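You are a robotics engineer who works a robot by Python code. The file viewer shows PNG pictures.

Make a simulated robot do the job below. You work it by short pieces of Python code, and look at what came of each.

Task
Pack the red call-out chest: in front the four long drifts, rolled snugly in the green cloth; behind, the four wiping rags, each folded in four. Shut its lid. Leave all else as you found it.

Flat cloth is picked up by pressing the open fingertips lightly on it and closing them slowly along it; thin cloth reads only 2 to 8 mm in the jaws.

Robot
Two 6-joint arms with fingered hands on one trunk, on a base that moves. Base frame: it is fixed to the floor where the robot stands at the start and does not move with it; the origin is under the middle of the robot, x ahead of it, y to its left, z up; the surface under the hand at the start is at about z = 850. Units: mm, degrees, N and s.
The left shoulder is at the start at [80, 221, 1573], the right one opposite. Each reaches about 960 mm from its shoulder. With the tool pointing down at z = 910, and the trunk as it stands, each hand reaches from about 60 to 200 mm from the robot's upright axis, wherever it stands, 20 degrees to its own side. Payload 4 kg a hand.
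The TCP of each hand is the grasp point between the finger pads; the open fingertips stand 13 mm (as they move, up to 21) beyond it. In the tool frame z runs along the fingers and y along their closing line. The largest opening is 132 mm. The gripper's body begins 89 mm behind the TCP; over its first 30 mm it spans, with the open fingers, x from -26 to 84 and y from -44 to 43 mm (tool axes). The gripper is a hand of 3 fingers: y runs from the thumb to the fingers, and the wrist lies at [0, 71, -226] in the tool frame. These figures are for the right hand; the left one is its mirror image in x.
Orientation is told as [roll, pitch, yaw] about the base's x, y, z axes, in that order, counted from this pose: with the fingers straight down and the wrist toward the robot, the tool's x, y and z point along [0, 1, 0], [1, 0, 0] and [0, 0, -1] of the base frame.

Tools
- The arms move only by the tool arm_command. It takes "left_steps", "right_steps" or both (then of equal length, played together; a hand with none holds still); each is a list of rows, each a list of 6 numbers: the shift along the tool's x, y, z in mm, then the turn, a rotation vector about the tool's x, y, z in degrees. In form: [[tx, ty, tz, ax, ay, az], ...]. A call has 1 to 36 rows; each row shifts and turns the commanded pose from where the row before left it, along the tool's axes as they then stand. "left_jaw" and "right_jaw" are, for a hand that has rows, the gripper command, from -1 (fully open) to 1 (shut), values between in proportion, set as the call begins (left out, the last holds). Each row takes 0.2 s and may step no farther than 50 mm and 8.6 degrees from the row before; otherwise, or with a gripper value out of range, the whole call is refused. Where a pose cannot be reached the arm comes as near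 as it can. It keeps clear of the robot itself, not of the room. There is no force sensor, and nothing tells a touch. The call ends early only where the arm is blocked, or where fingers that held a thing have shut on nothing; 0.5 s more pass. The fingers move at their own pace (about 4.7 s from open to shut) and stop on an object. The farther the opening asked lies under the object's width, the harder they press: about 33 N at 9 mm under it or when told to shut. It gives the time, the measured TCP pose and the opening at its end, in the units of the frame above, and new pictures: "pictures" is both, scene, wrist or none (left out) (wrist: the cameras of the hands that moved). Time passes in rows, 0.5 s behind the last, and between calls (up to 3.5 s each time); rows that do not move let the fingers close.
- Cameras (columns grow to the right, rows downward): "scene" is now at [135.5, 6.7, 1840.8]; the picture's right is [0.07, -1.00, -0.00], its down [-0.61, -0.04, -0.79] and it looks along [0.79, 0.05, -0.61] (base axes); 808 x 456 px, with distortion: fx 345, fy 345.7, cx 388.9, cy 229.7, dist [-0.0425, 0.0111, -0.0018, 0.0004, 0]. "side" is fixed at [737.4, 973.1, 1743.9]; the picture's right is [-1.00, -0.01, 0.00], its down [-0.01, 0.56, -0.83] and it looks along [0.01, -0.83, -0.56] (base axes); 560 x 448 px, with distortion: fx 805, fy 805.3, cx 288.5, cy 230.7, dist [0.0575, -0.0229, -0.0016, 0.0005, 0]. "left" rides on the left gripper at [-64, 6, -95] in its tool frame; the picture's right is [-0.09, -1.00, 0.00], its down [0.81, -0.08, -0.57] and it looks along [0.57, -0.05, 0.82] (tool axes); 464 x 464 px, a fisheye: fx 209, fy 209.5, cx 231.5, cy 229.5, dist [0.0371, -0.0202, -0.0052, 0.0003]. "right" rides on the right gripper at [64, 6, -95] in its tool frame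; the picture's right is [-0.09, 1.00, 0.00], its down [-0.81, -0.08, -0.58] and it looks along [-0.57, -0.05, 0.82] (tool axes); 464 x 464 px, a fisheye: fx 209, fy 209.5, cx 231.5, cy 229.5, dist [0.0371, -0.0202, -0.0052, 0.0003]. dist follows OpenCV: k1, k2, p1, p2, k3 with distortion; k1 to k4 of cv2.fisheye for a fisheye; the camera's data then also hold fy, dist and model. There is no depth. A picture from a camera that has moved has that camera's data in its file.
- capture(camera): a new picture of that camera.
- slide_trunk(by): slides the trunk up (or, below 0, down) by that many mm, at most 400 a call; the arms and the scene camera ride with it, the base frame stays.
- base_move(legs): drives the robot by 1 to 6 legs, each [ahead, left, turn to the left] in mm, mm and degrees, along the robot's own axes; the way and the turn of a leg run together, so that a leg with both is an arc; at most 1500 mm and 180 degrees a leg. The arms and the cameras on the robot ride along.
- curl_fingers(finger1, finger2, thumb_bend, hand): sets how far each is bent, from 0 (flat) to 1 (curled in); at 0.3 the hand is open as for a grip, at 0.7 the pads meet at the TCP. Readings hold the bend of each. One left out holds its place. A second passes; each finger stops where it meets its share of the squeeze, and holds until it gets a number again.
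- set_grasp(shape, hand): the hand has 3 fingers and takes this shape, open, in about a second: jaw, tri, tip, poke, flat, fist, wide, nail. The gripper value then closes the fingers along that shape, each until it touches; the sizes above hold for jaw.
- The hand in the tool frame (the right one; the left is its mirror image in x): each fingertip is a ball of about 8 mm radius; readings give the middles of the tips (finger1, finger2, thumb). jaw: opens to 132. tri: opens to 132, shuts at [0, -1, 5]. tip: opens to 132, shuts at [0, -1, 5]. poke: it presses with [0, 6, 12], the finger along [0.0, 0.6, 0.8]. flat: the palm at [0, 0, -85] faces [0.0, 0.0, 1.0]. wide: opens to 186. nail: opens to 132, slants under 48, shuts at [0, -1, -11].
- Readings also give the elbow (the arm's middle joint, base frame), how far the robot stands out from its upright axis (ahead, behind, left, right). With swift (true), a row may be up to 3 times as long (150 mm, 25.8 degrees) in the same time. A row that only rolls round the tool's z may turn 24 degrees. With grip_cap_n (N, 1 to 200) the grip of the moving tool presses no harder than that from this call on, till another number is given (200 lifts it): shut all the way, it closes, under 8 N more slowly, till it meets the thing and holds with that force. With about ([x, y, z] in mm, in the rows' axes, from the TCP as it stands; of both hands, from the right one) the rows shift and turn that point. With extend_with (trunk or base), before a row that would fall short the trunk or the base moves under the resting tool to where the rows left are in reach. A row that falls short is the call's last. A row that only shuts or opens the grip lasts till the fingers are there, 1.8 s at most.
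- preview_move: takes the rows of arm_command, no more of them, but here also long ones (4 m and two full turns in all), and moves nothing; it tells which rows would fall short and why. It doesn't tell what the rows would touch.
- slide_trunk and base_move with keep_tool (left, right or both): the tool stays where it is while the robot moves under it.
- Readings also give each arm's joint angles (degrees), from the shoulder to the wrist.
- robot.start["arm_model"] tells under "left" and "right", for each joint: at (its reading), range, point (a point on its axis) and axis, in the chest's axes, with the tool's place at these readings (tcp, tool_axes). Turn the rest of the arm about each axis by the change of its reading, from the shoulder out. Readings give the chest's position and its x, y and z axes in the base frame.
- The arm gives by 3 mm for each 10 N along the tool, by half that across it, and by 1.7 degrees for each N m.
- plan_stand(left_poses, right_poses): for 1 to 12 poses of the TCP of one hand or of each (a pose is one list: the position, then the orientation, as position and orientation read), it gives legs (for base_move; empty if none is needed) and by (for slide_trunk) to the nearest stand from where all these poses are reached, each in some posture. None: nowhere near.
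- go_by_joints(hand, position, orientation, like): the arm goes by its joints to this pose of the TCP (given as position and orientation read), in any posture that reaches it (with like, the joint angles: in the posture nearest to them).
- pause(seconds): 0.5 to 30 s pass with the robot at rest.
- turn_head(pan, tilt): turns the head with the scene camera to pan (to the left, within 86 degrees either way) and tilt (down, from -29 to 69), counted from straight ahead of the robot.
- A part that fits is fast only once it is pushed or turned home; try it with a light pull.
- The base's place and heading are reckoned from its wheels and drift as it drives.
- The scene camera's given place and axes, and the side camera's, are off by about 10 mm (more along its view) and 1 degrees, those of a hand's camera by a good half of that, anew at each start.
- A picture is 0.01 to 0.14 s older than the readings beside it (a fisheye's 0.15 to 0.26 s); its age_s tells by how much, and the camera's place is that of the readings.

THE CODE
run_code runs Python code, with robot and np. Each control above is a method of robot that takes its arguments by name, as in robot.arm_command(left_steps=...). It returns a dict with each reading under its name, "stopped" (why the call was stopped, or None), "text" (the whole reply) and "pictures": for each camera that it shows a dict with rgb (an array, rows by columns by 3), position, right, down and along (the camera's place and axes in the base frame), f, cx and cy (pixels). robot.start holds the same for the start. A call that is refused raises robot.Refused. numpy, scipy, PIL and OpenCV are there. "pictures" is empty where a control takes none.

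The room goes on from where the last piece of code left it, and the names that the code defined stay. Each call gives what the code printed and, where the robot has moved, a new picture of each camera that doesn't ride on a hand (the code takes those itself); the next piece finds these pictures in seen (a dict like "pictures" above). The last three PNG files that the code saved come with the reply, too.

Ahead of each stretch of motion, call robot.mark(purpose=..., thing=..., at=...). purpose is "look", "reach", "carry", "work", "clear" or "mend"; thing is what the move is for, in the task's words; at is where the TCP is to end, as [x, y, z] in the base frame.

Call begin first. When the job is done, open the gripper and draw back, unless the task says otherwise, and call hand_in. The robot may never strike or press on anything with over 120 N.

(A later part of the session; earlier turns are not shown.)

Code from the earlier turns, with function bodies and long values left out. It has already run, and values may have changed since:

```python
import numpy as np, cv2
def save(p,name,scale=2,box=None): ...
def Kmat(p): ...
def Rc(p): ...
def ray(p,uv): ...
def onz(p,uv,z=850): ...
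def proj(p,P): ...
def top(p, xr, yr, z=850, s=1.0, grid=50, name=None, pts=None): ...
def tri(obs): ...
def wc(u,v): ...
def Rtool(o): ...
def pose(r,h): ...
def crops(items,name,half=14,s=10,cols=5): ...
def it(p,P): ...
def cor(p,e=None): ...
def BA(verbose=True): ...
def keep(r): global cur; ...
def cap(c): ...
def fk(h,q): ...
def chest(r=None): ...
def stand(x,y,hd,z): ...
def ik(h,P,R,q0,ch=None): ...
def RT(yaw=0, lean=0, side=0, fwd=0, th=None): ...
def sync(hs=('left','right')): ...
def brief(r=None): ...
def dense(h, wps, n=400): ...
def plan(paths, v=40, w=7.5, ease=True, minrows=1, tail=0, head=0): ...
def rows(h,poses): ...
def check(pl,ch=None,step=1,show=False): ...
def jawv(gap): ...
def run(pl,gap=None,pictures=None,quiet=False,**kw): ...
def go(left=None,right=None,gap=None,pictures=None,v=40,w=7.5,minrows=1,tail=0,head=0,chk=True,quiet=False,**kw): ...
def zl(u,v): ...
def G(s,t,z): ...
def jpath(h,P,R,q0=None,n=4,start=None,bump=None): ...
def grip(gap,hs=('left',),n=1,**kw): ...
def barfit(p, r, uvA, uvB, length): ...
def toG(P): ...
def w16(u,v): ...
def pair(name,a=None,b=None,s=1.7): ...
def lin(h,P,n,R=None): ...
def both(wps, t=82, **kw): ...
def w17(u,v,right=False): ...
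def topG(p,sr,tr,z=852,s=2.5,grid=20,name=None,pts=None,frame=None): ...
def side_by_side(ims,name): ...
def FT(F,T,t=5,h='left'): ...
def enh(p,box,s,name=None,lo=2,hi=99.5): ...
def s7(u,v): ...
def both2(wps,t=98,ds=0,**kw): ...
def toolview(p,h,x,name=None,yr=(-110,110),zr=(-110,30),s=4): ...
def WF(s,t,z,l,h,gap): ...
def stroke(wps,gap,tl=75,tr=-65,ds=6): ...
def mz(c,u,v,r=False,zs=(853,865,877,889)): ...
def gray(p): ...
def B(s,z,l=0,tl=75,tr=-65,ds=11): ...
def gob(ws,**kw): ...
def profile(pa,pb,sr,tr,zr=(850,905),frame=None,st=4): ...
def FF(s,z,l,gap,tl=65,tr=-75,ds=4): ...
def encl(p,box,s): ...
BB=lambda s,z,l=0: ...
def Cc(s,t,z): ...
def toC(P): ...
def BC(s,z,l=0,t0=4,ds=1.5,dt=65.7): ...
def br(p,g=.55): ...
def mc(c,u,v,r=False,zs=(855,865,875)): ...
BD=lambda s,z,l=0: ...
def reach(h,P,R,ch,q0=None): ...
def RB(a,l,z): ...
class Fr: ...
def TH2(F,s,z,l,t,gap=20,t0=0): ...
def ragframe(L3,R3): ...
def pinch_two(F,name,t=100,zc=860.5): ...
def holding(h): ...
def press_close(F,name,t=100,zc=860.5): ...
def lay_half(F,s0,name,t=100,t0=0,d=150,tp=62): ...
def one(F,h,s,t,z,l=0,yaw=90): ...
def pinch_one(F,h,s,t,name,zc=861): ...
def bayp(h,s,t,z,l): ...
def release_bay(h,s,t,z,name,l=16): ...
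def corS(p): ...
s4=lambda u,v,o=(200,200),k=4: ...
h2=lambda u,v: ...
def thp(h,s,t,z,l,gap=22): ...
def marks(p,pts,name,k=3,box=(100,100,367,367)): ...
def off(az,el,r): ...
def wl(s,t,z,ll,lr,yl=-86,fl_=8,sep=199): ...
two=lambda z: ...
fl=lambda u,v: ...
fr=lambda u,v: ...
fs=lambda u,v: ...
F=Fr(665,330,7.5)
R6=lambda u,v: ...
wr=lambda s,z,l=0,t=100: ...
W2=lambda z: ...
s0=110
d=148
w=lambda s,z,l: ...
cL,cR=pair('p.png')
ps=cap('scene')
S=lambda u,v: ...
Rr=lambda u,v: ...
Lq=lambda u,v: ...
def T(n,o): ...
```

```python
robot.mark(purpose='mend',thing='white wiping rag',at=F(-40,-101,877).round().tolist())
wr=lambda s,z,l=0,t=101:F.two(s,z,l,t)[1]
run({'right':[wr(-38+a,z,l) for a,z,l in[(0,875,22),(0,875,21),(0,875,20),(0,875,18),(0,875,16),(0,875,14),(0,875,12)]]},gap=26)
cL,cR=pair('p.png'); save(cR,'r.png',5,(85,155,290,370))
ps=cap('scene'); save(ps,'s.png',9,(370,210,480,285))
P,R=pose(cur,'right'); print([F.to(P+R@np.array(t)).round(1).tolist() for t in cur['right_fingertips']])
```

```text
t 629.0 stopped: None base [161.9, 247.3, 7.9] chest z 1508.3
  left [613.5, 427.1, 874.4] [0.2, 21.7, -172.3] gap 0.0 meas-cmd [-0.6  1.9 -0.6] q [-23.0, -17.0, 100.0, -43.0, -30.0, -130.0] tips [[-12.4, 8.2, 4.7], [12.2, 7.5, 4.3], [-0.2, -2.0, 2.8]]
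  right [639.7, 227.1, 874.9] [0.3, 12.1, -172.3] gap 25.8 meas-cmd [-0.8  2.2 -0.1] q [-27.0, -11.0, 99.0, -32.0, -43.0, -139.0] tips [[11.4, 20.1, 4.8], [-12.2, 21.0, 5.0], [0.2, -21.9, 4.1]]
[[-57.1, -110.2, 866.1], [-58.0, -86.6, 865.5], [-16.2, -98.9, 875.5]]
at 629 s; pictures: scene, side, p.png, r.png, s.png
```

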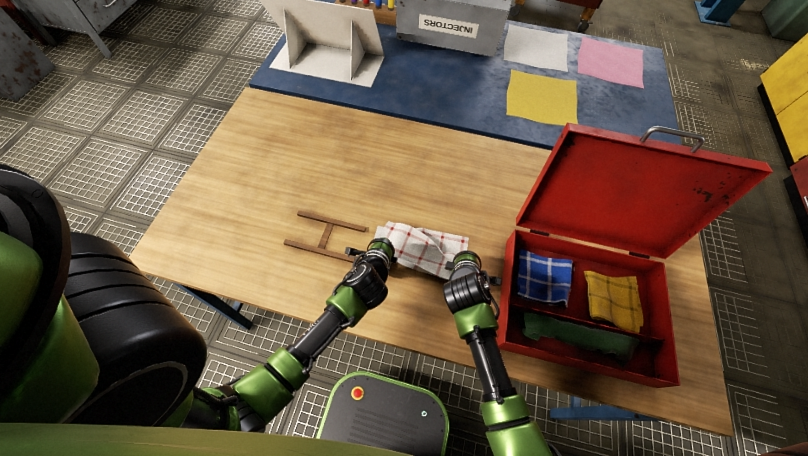

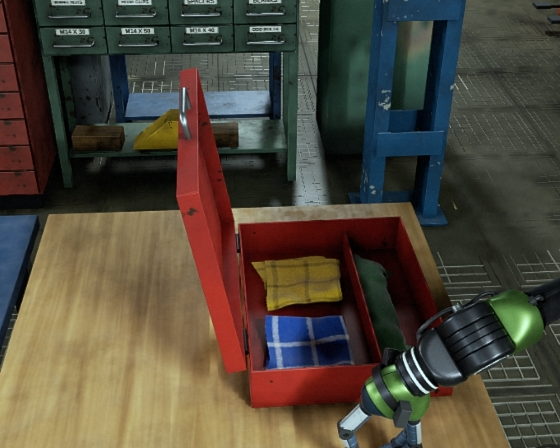

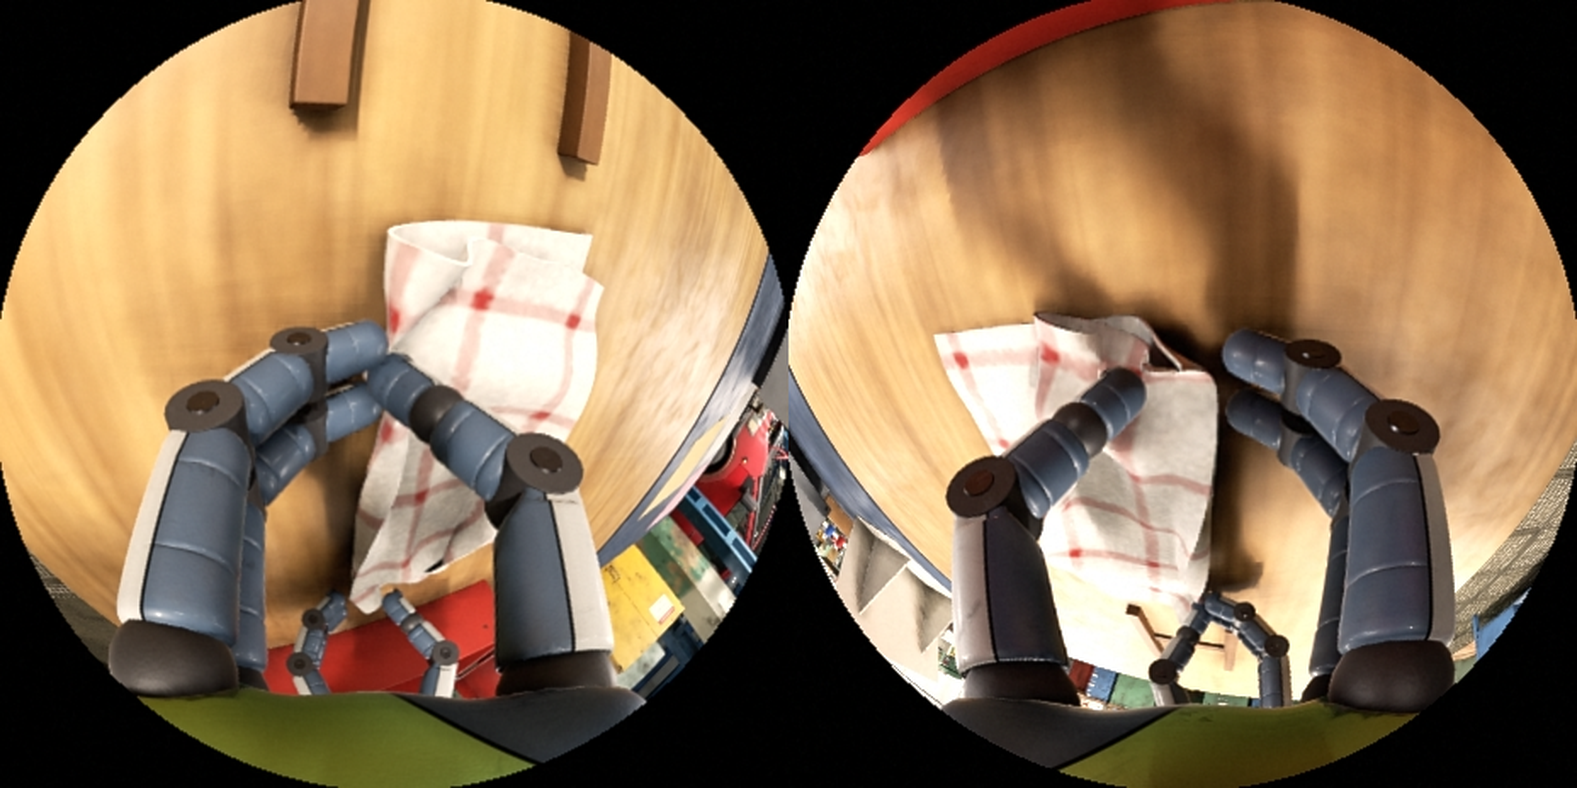

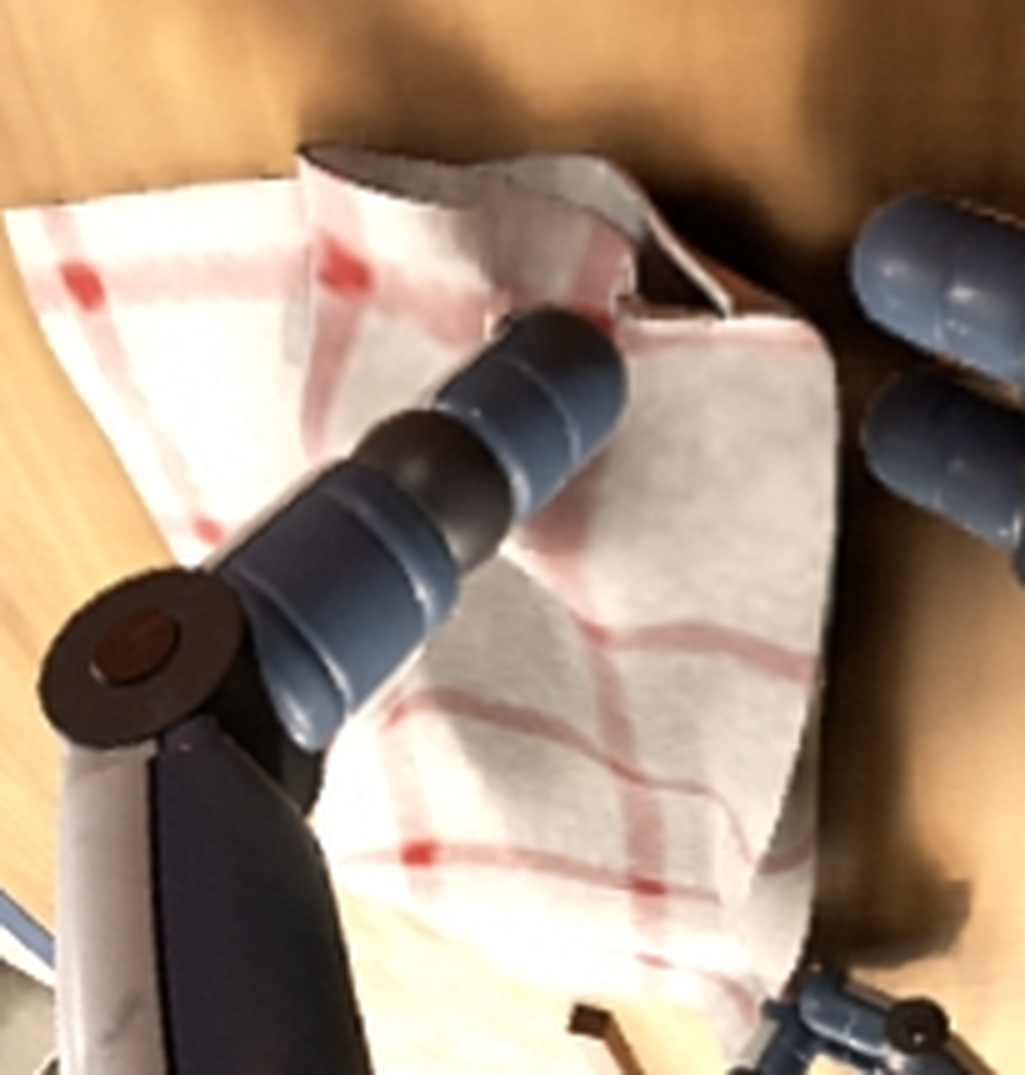

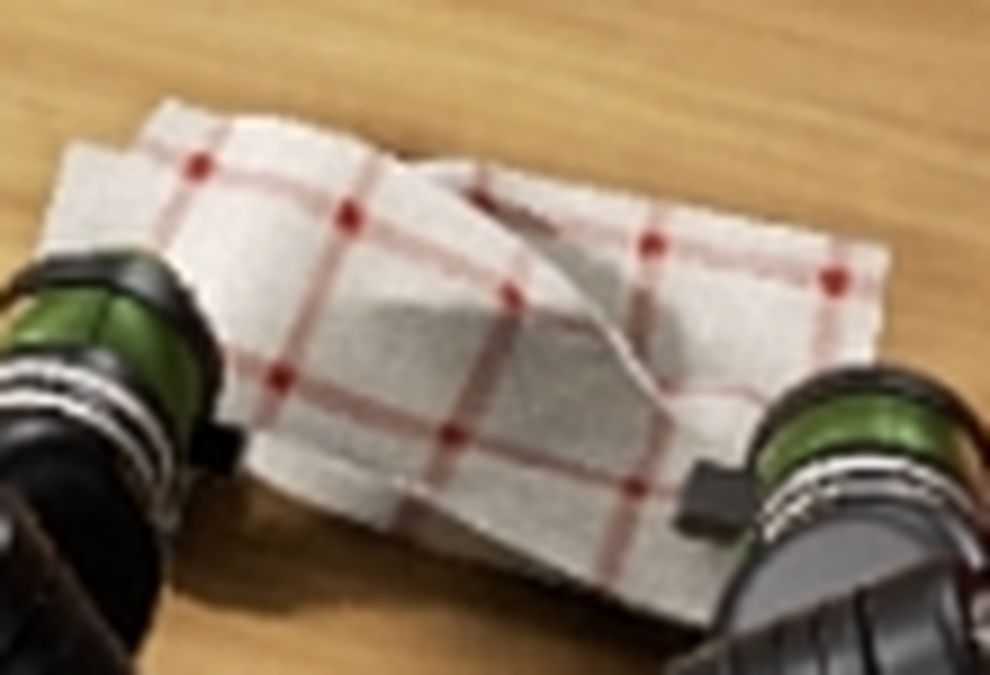

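```python
def tposes(path,g0,g1,leans):
    out=[]
    for k,((s,t,z),l) in enumerate(zip(path,leans)):
        g=min(g1,g0+5.6*(k+2)); R=RT(180,l,th=F.th)
        out.append((F(s,t,z)-R@np.array([0,-(g/2+9),4.]),R))
    return out
path=[(-14,-96,873),(-11,-92,870.5),(-6,-89,869),(1,-87,868.5),(9,-86,868),(17,-86,868),(25,-87,868),(33,-88,868),(41,-89,868),(45,-90,868)]
ps_=tposes(path,26,84,[8,4,1,0,0,0,0,0,0,0])
robot.mark(purpose='mend',thing='white wiping rag',at=ps_[-1][0].round().tolist())
run({'right':ps_},gap=84)
cL,cR=pair('p.png'); save(cR,'r.png',4,(60,140,330,380))
ps=cap('scene'); topG(ps,(-120,180),(-170,170),855,2.6,20,'t.png',frame=F.f)
P,R=pose(cur,'right'); print([F.to(P+R@np.array(t)).round(1).tolist() for t in cur['right_fingertips']])
```

```text
t 631.7 stopped: None base [161.9, 247.3, 7.9] chest z 1508.3
  left [613.3, 427.1, 874.6] [0.2, 21.7, -172.3] gap 0.0 meas-cmd [-0.8  1.9 -0.4] q [-23.0, -17.0, 100.0, -43.0, -30.0, -130.0] tips [[-12.4, 8.2, 4.7], [12.2, 7.5, 4.3], [-0.2, -2.0, 2.8]]
  right [670.6, 242.0, 871.7] [0.1, 0.0, -172.5] gap 85.0 meas-cmd [-0.2  2.  -0.3] q [-23.0, 0.0, 90.0, -18.0, -54.0, -151.0] tips [[12.4, 49.7, 5.5], [-12.1, 49.4, 5.7], [0.3, -49.6, 3.3]]
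[[-55.6, -100.4, 866.2], [-55.3, -75.9, 866.0], [43.7, -88.3, 868.4]]
at 632 s; pictures: scene, side, p.png, r.png, t.png
```

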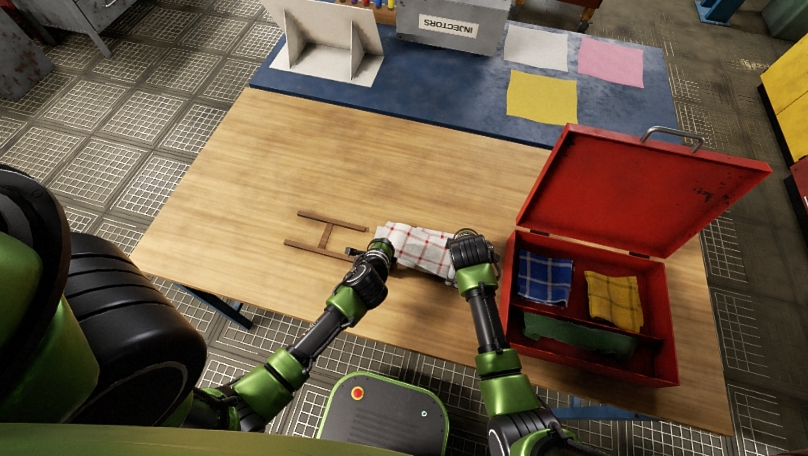

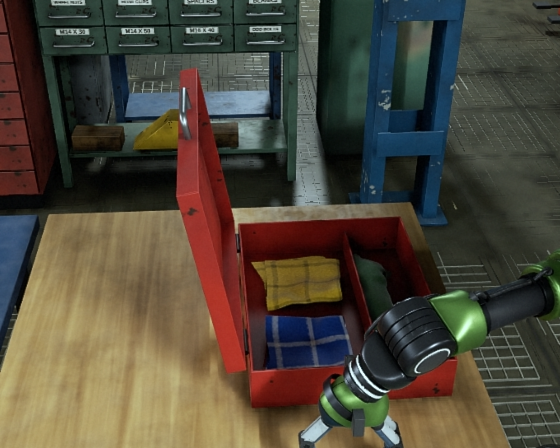

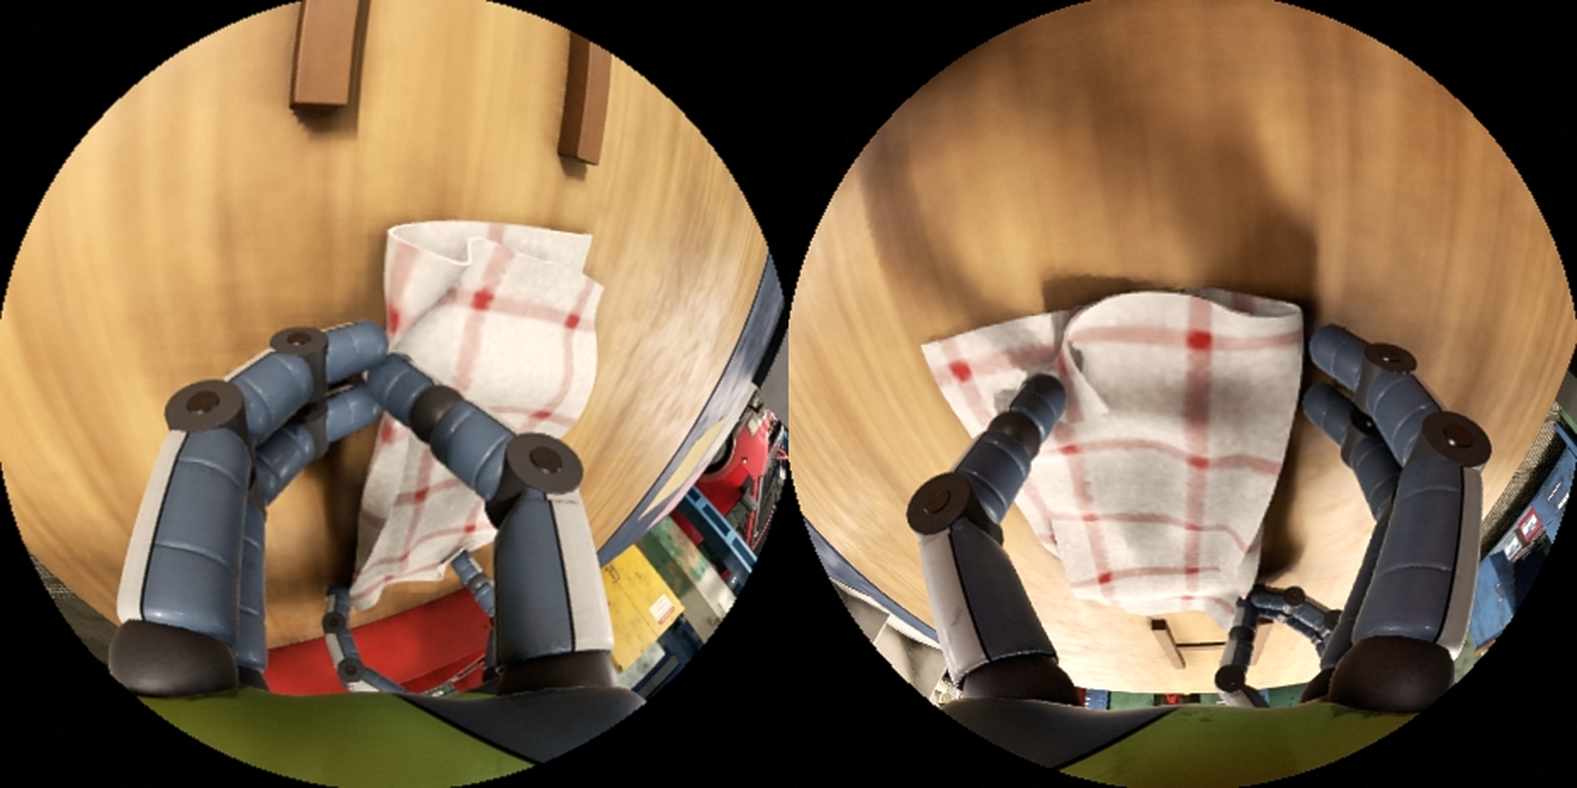

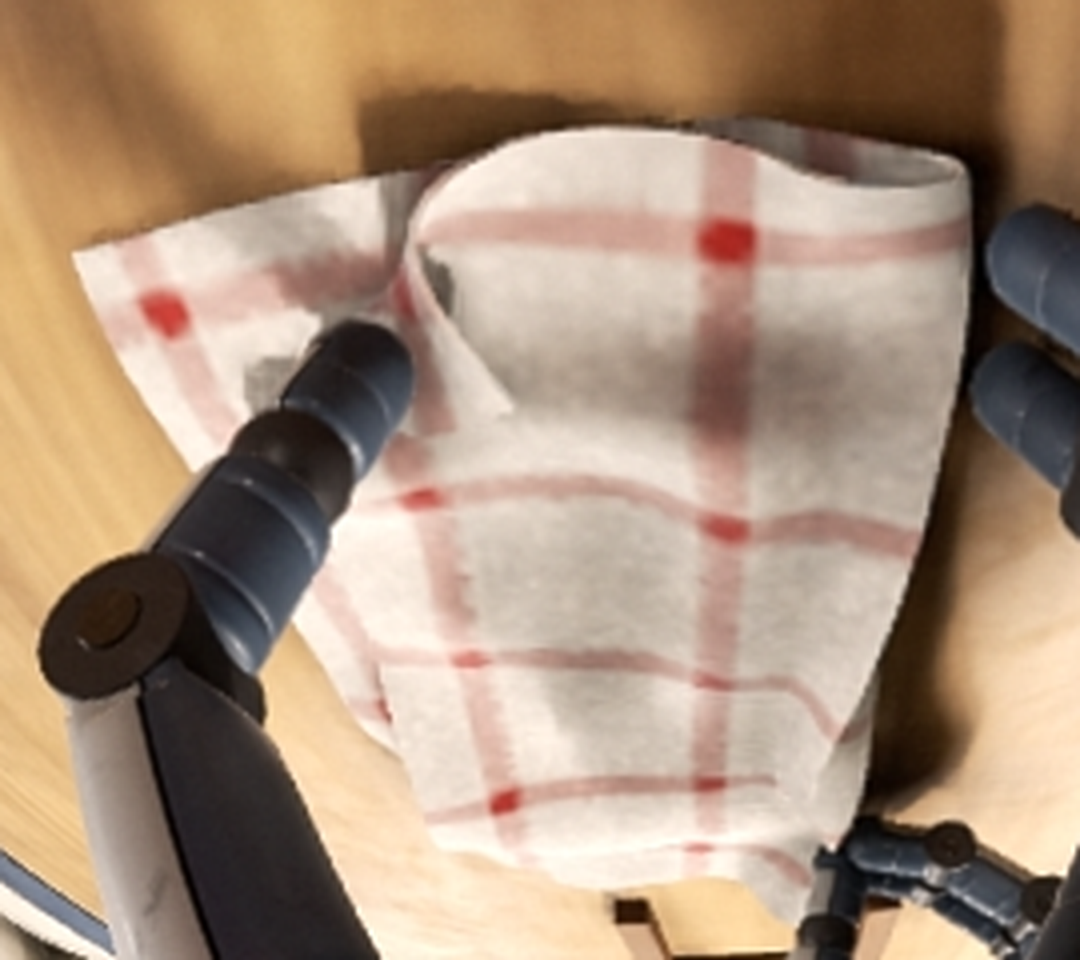

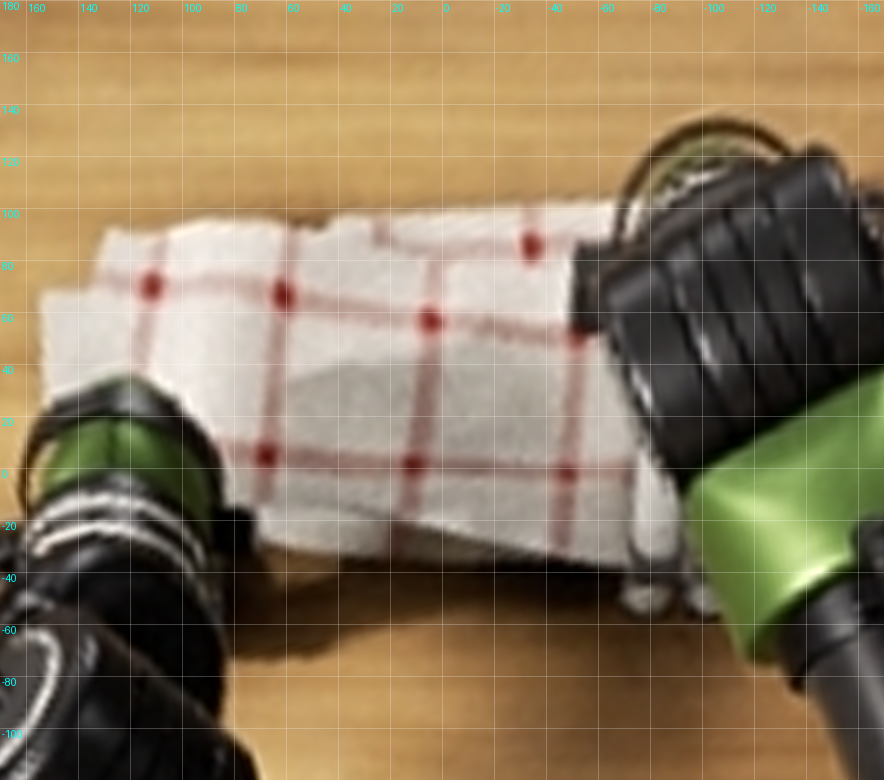

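```python
Rr=lambda u,v:s4(u,v,(60,140),4)
for uv in[(512,412),(415,240),(600,128),(725,240),(725,528),(420,497),(965,170),(165,313),(75,252)]:
    print(uv,[F.to(onz(cor(cR),Rr(*uv),z)[0]).round(0).tolist() for z in(854,864,874,884)])
save(cL,'l.png',9,(195,300,305,370))
pd=cap('side'); save(pd,'d.png',5,(270,380,430,448))
```

```text
(512, 412) [[26.0, -67.0, 854.0], [23.0, -74.0, 864.0], [19.0, -82.0, 874.0], [16.0, -90.0, 884.0]]
(415, 240) [[35.0, -101.0, 854.0], [30.0, -106.0, 864.0], [26.0, -110.0, 874.0], [22.0, -115.0, 884.0]]
(600, 128) [[4.0, -115.0, 854.0], [2.0, -119.0, 864.0], [1.0, -122.0, 874.0], [-0.0, -125.0, 884.0]]
(725, 240) [[-12.0, -96.0, 854.0], [-12.0, -101.0, 864.0], [-12.0, -106.0, 874.0], [-12.0, -111.0, 884.0]]
(725, 528) [[-9.0, -35.0, 854.0], [-9.0, -46.0, 864.0], [-9.0, -56.0, 874.0], [-10.0, -67.0, 884.0]]
(420, 497) [[49.0, -48.0, 854.0], [44.0, -57.0, 864.0], [38.0, -66.0, 874.0], [33.0, -76.0, 884.0]]
(965, 170) [[-48.0, -105.0, 854.0], [-45.0, -109.0, 864.0], [-42.0, -114.0, 874.0], [-39.0, -118.0, 884.0]]
(165, 313) [[87.0, -93.0, 854.0], [78.0, -98.0, 864.0], [69.0, -104.0, 874.0], [60.0, -109.0, 884.0]]
(75, 252) [[102.0, -108.0, 854.0], [91.0, -112.0, 864.0], [81.0, -116.0, 874.0], [71.0, -120.0, 884.0]]
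at 632 s; pictures: l.png, d.png
```

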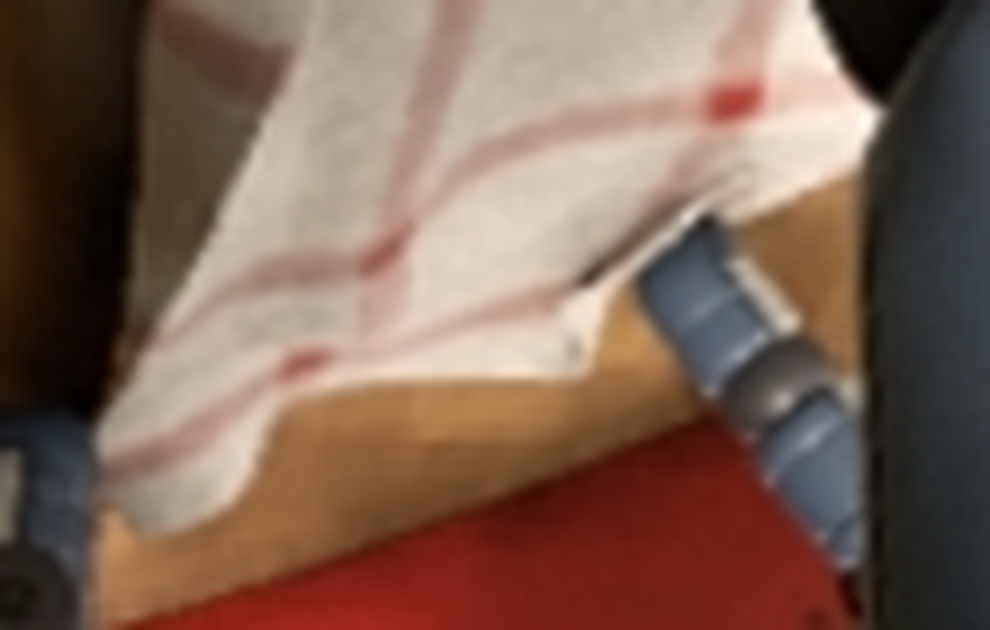

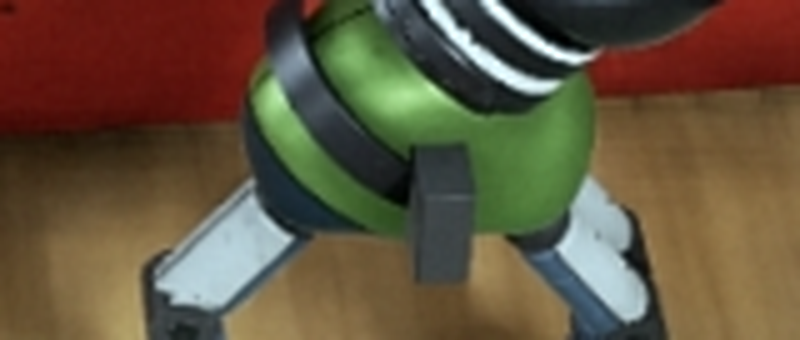

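```python
def fp(s,t,z,l,g=85,h='right'):
    R=RT(180,l,th=F.th); return (F(s,t,z)-R@np.array([0,g/2+7.2,5.5]),R)
robot.mark(purpose='mend',thing='white wiping rag',at=fp(85,-117,865,8)[0].round().tolist())
go(right=[fp(-58,-96,887,3),fp(-28,-107,891,8),fp(-9,-110,880,8),fp(-6,-110,862.6,8)],v=12,quiet=True)
a0=cap('right')
go(right=[fp(24,-110,862.6,8)],v=7,quiet=True)
a1=cap('right'); pair('p.png',a0,a1)
P,R=pose(cur,'right'); print([F.to(P+R@np.array(t)).round(1).tolist() for t in cur['right_fingertips']])
ps=cap('scene'); topG(ps,(-120,180),(-170,170),855,2.6,20,'t.png',frame=F.f)
save(a1,'r.png',4,(140,130,410,370))
```

```text
check right 10 rows err 0.0 jump 3 min [ -22.   -2.   86.  -20.  -55. -153.] max [ -19.    2.   96.  -18.  -44. -152.]
 check right 6 rows err 0.0 jump 2 min [ -19.    3.   81.  -20.  -44. -153.] max [ -17.    7.   86.  -19.  -43. -152.]
[[23.6, -120.6, 863.0], [23.9, -96.1, 862.7], [121.6, -108.3, 878.9]]
at 636 s; pictures: scene, side, p.png, t.png, r.png
```

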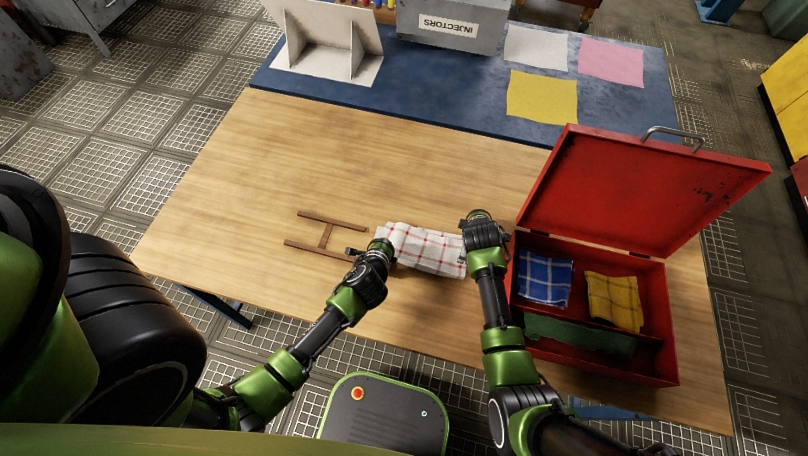

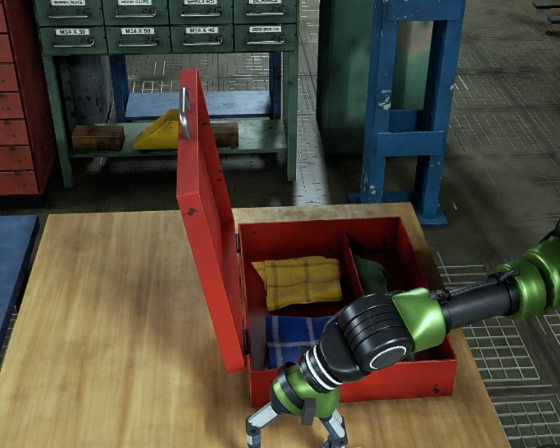

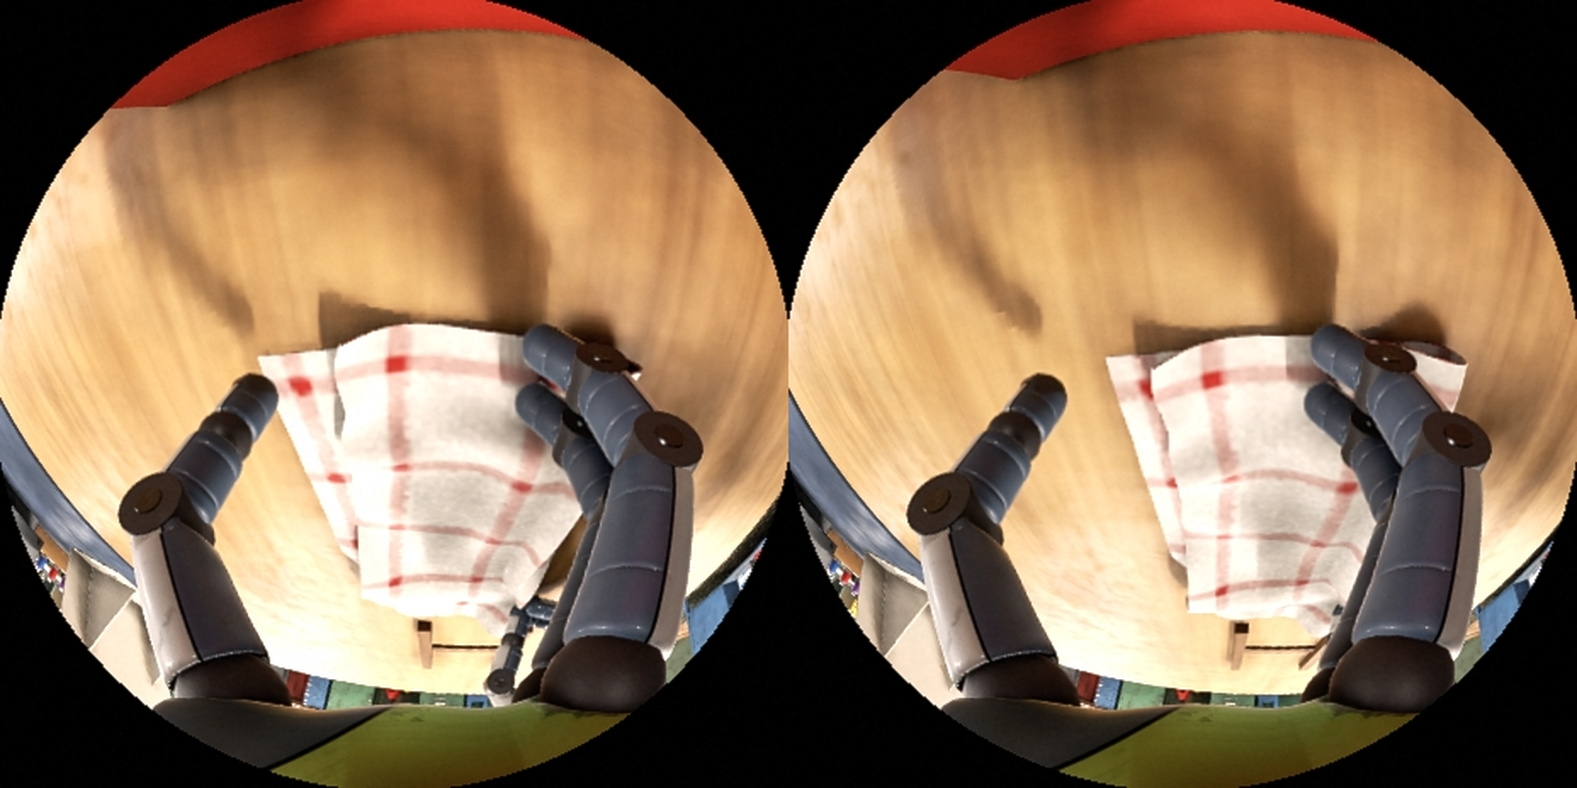

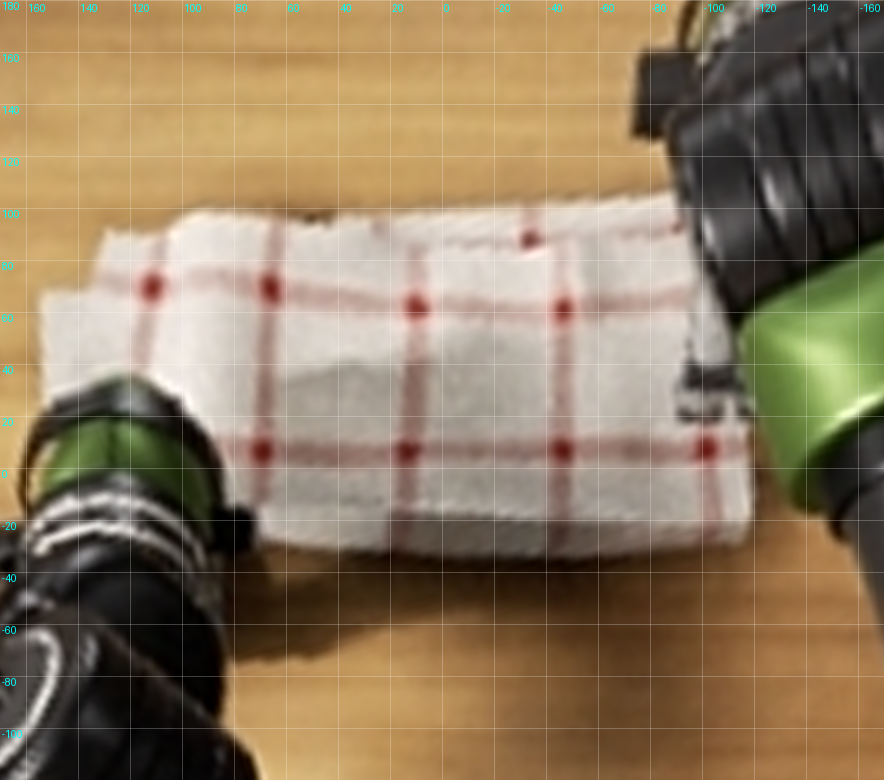

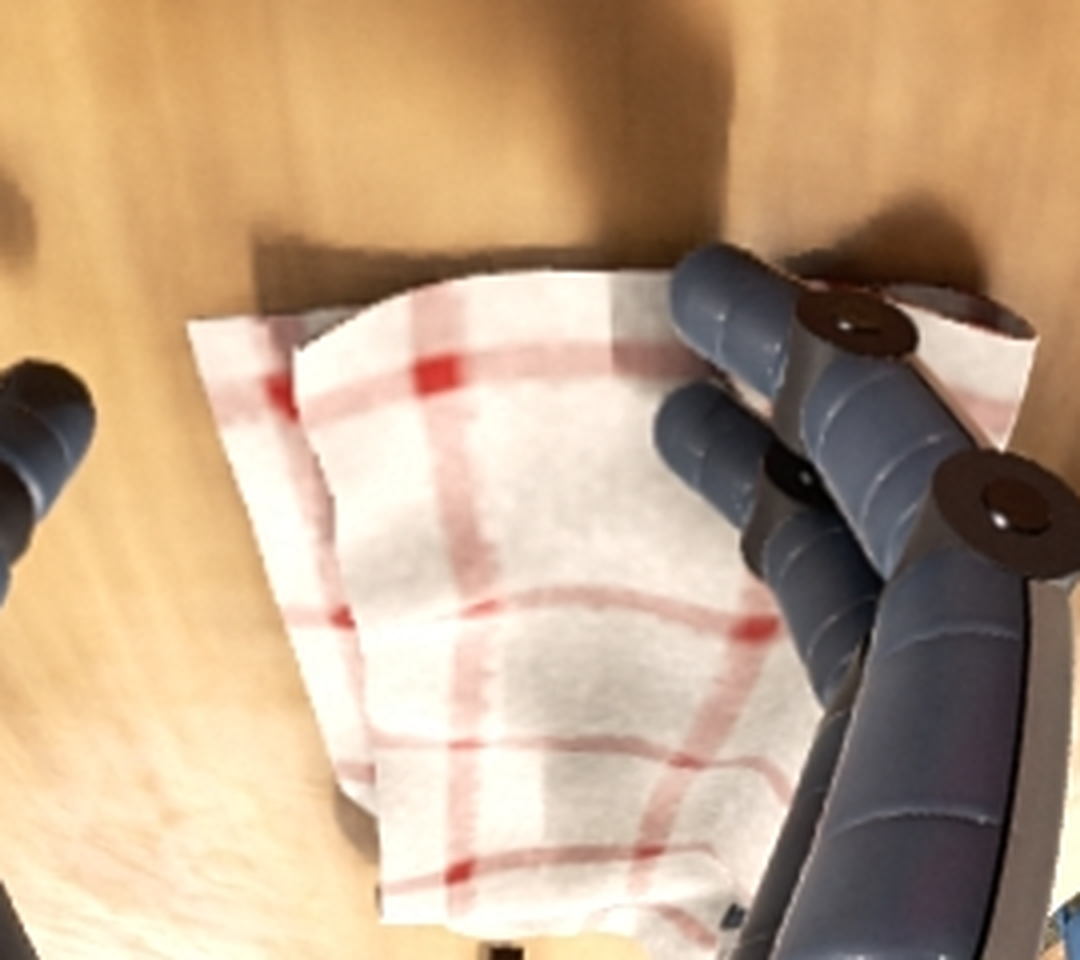

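```python
robot.mark(purpose='work',thing='white wiping rag',at=fp(50,-104,862,8)[0].round().tolist())
go(right=[fp(50,-104,862.3,8)],v=7,quiet=True)
cL,cR=pair('p.png')
ps=cap('scene'); topG(ps,(-120,180),(-170,170),855,2.6,20,'t.png',frame=F.f)
print(holding('left'))
```

```text
check right 5 rows err 0.0 jump 2 min [ -17.    7.   75.  -20.  -43. -153.] max [ -17.   11.   80.  -19.  -41. -153.]
9.85
at 637 s; pictures: scene, side, p.png, t.png
```

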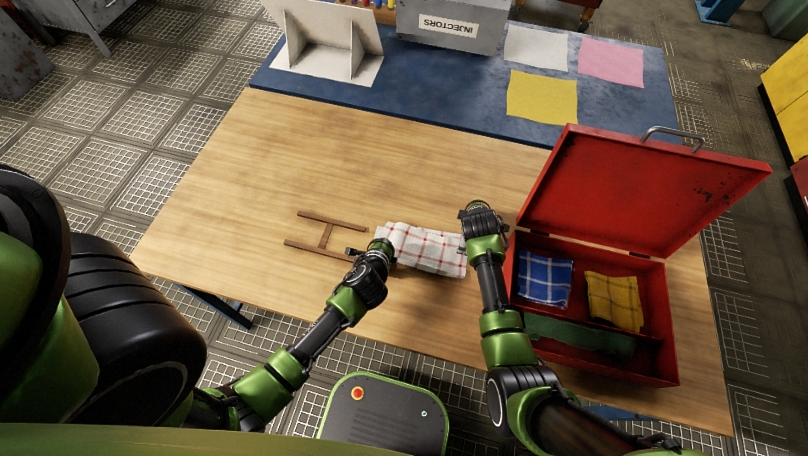

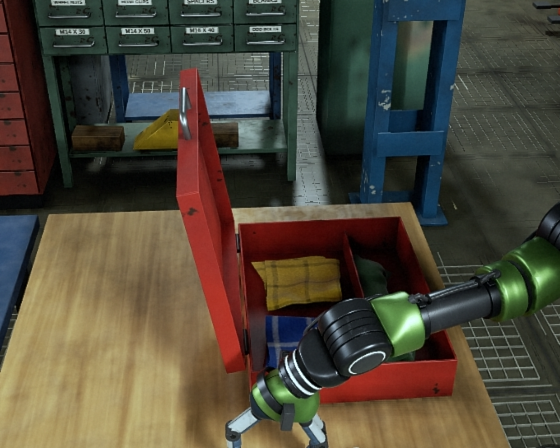

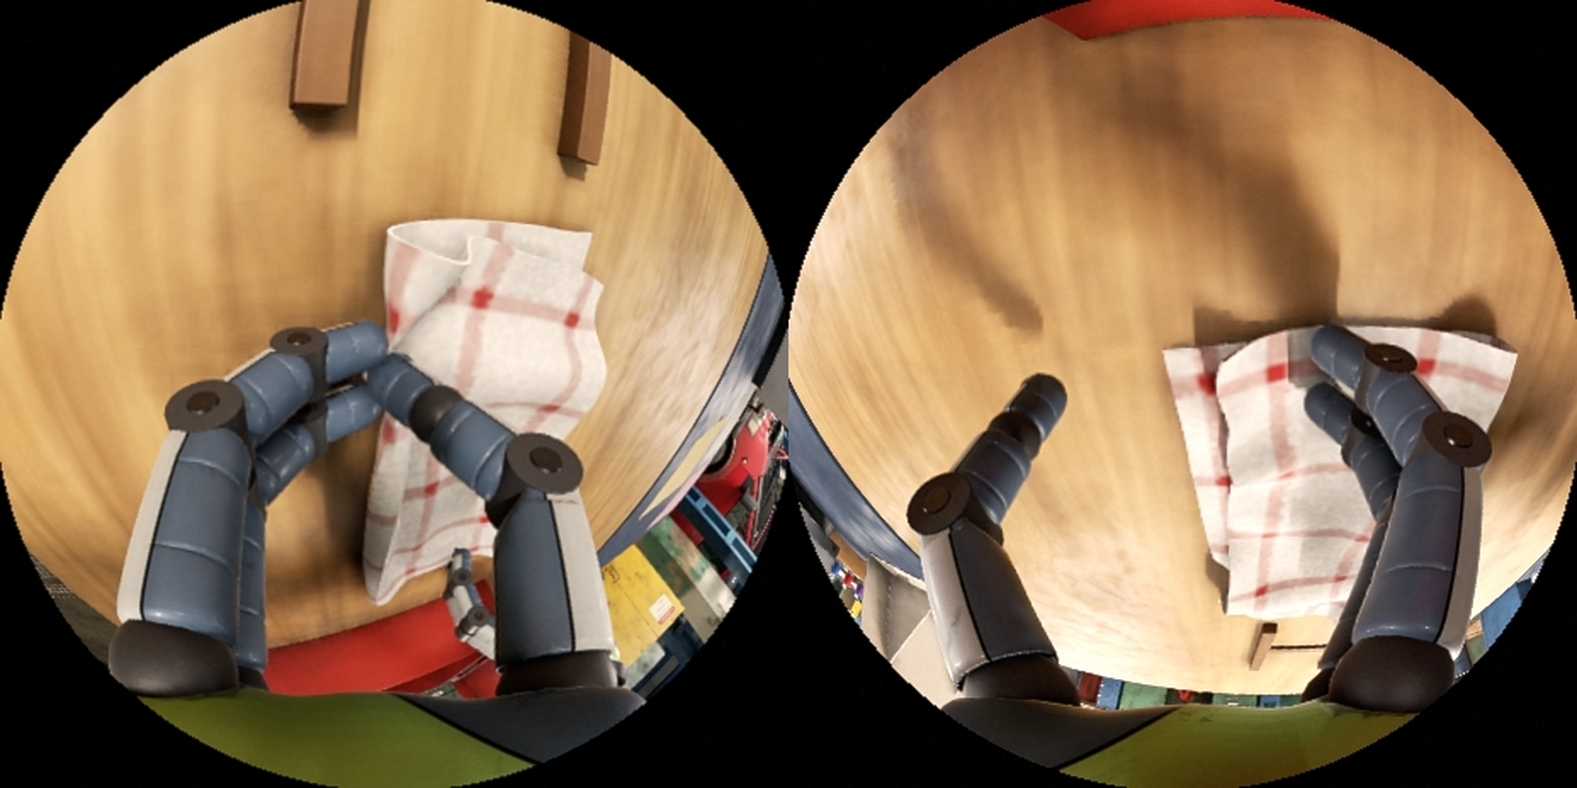

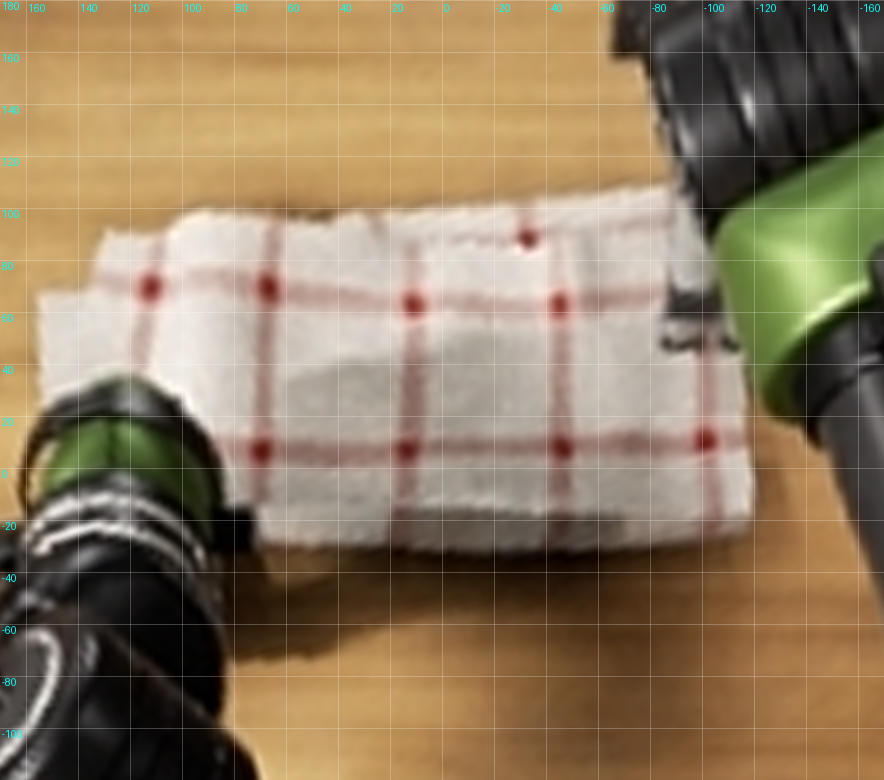

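```python
wl=lambda s,z,l,t=101:F.two(s,z,l,t)[0]
robot.mark(purpose='clear',thing='white wiping rag',at=F(-60,101,880).round().tolist())
L=[wl(-38+a,z,l) for a,z,l in[(0,875,22),(0,875,22),(0,875.5,22),(-3,876,22),(-12,877,22),(-22,880,20)]]
Rw=[fp(50,-104,z,8) for z in(866,874,886,900,915,930)]
run({'left':L,'right':Rw},gap={'left':22,'right':76},quiet=True)
hov=one(F,'right',20,15,950)
robot.mark(purpose='reach',thing='white wiping rag',at=hov[0].round().tolist())
go(left=[wl(-58,915,14,125),wl(-30,975,6,215),wl(10,990,0,265)],right=[(F(80,-85,950),RT(160,5,th=F.th)),(F(50,-35,955),RT(122,2,th=F.th)),hov],v=35,w=8)
cL,cR=pair('p.png')
ps=cap('scene'); topG(ps,(-120,180),(-170,170),855,2.6,20,'t.png',frame=F.f)
topG(cR,(-70,140),(-150,180),855,2.8,20,'r.png',frame=F.f)
```

```text
check left 13 rows err 39.8 jump 8 min [ -24.  -19.  104.  -37.  -68. -172.] max [   3.   -1.  117.   -6.  -35. -136.]
 check right 13 rows err 0.0 jump 10 min [ -35.   10.   65.  -42. -114. -153.] max [-18.  28.  88. -20. -55. -63.]
Traceback (most recent call last):
  File "code238", line 8, in <module>
    go(left=[wl(-58,915,14,125),wl(-30,975,6,215),wl(10,990,0,265)],right=[(F(80,-85,950),RT(160,5,th=F.th)),(F(50,-35,955),RT(122,2,th=F.th)),hov],v=35,w=8)
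    ~~^^^^^^^^^^^^^^^^^^^^^^^^^^^^^^^^^^^^^^^^^^^^^^^^^^^^^^^^^^^^^^^^^^^^^^^^^^^^^^^^^^^^^^^^^^^^^^^^^^^^^^^^^^^^^^^^^^^^^^^^^^^^^^^^^^^^^^^^^^^^^^^^^^^^^^^
  File "code8", line 77, in go
    if chk and not check(pl): raise RuntimeError('path not reachable')
                              ^^^^^^^^^^^^^^^^^^^^^^^^^^^^^^^^^^^^^^^^
RuntimeError: path not reachable
at 639 s; pictures: scene, side
```

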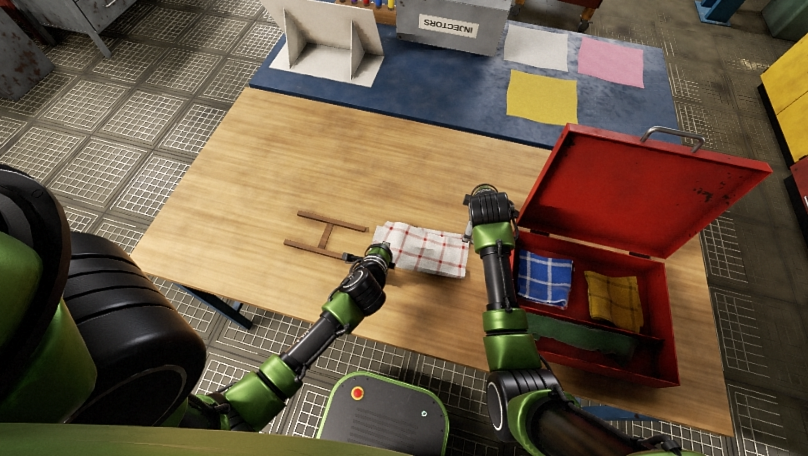

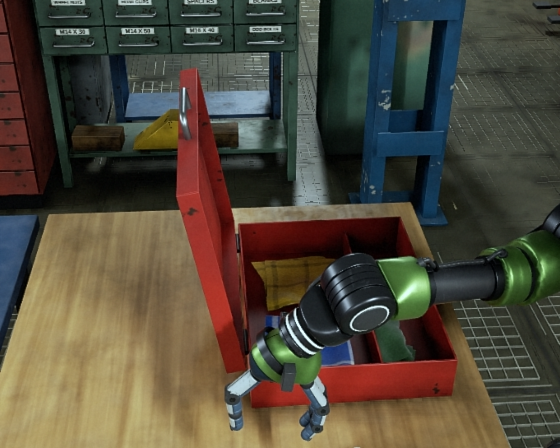

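```python
hov=one(F,'right',20,15,935)
go(left=[wl(-58,915,14,125),(F(-30,215,975),RT(180,6,th=F.th+15)),(F(10,270,990),RT(180,0,th=F.th+28))],right=[(F(80,-85,945),RT(160,5,th=F.th)),(F(50,-35,943),RT(122,2,th=F.th)),hov],v=35,w=8)
cL,cR=pair('p.png')
ps=cap('scene'); topG(ps,(-120,180),(-170,170),855,2.6,20,'t.png',frame=F.f)
topG(cR,(-70,140),(-150,180),855,2.8,20,'r.png',frame=F.f)
```

```text
check left 13 rows err 0.0 jump 8 min [ -24.  -19.  104.  -37.  -73. -161.] max [   5.    1.  116.  -14.  -35. -136.]
 check right 13 rows err 0.0 jump 10 min [ -35.   10.   62.  -42. -112. -153.] max [-18.  28.  88. -20. -55. -61.]
t 643.0 stopped: None base [161.9, 247.3, 7.9] chest z 1508.3
  left [639.3, 600.5, 989.4] [0.1, -0.1, -144.6] gap 23.1 meas-cmd [-0.4  1.5 -0.6] q [5.0, 0.0, 110.0, -15.0, -73.0, -158.0] tips [[-11.8, 18.8, 4.8], [11.6, 18.9, 5.1], [0.8, -20.4, 4.0]]
  right [682.4, 350.7, 935.2] [0.0, 0.2, 97.4] gap 77.4 meas-cmd [-0.5  3.2  0.2] q [-36.0, 28.0, 63.0, -34.0, -113.0, -61.0] tips [[11.8, 46.4, 6.6], [-12.0, 46.0, 4.9], [0.0, -47.5, 5.3]]
at 643 s; pictures: scene, side, p.png, t.png, r.png
```

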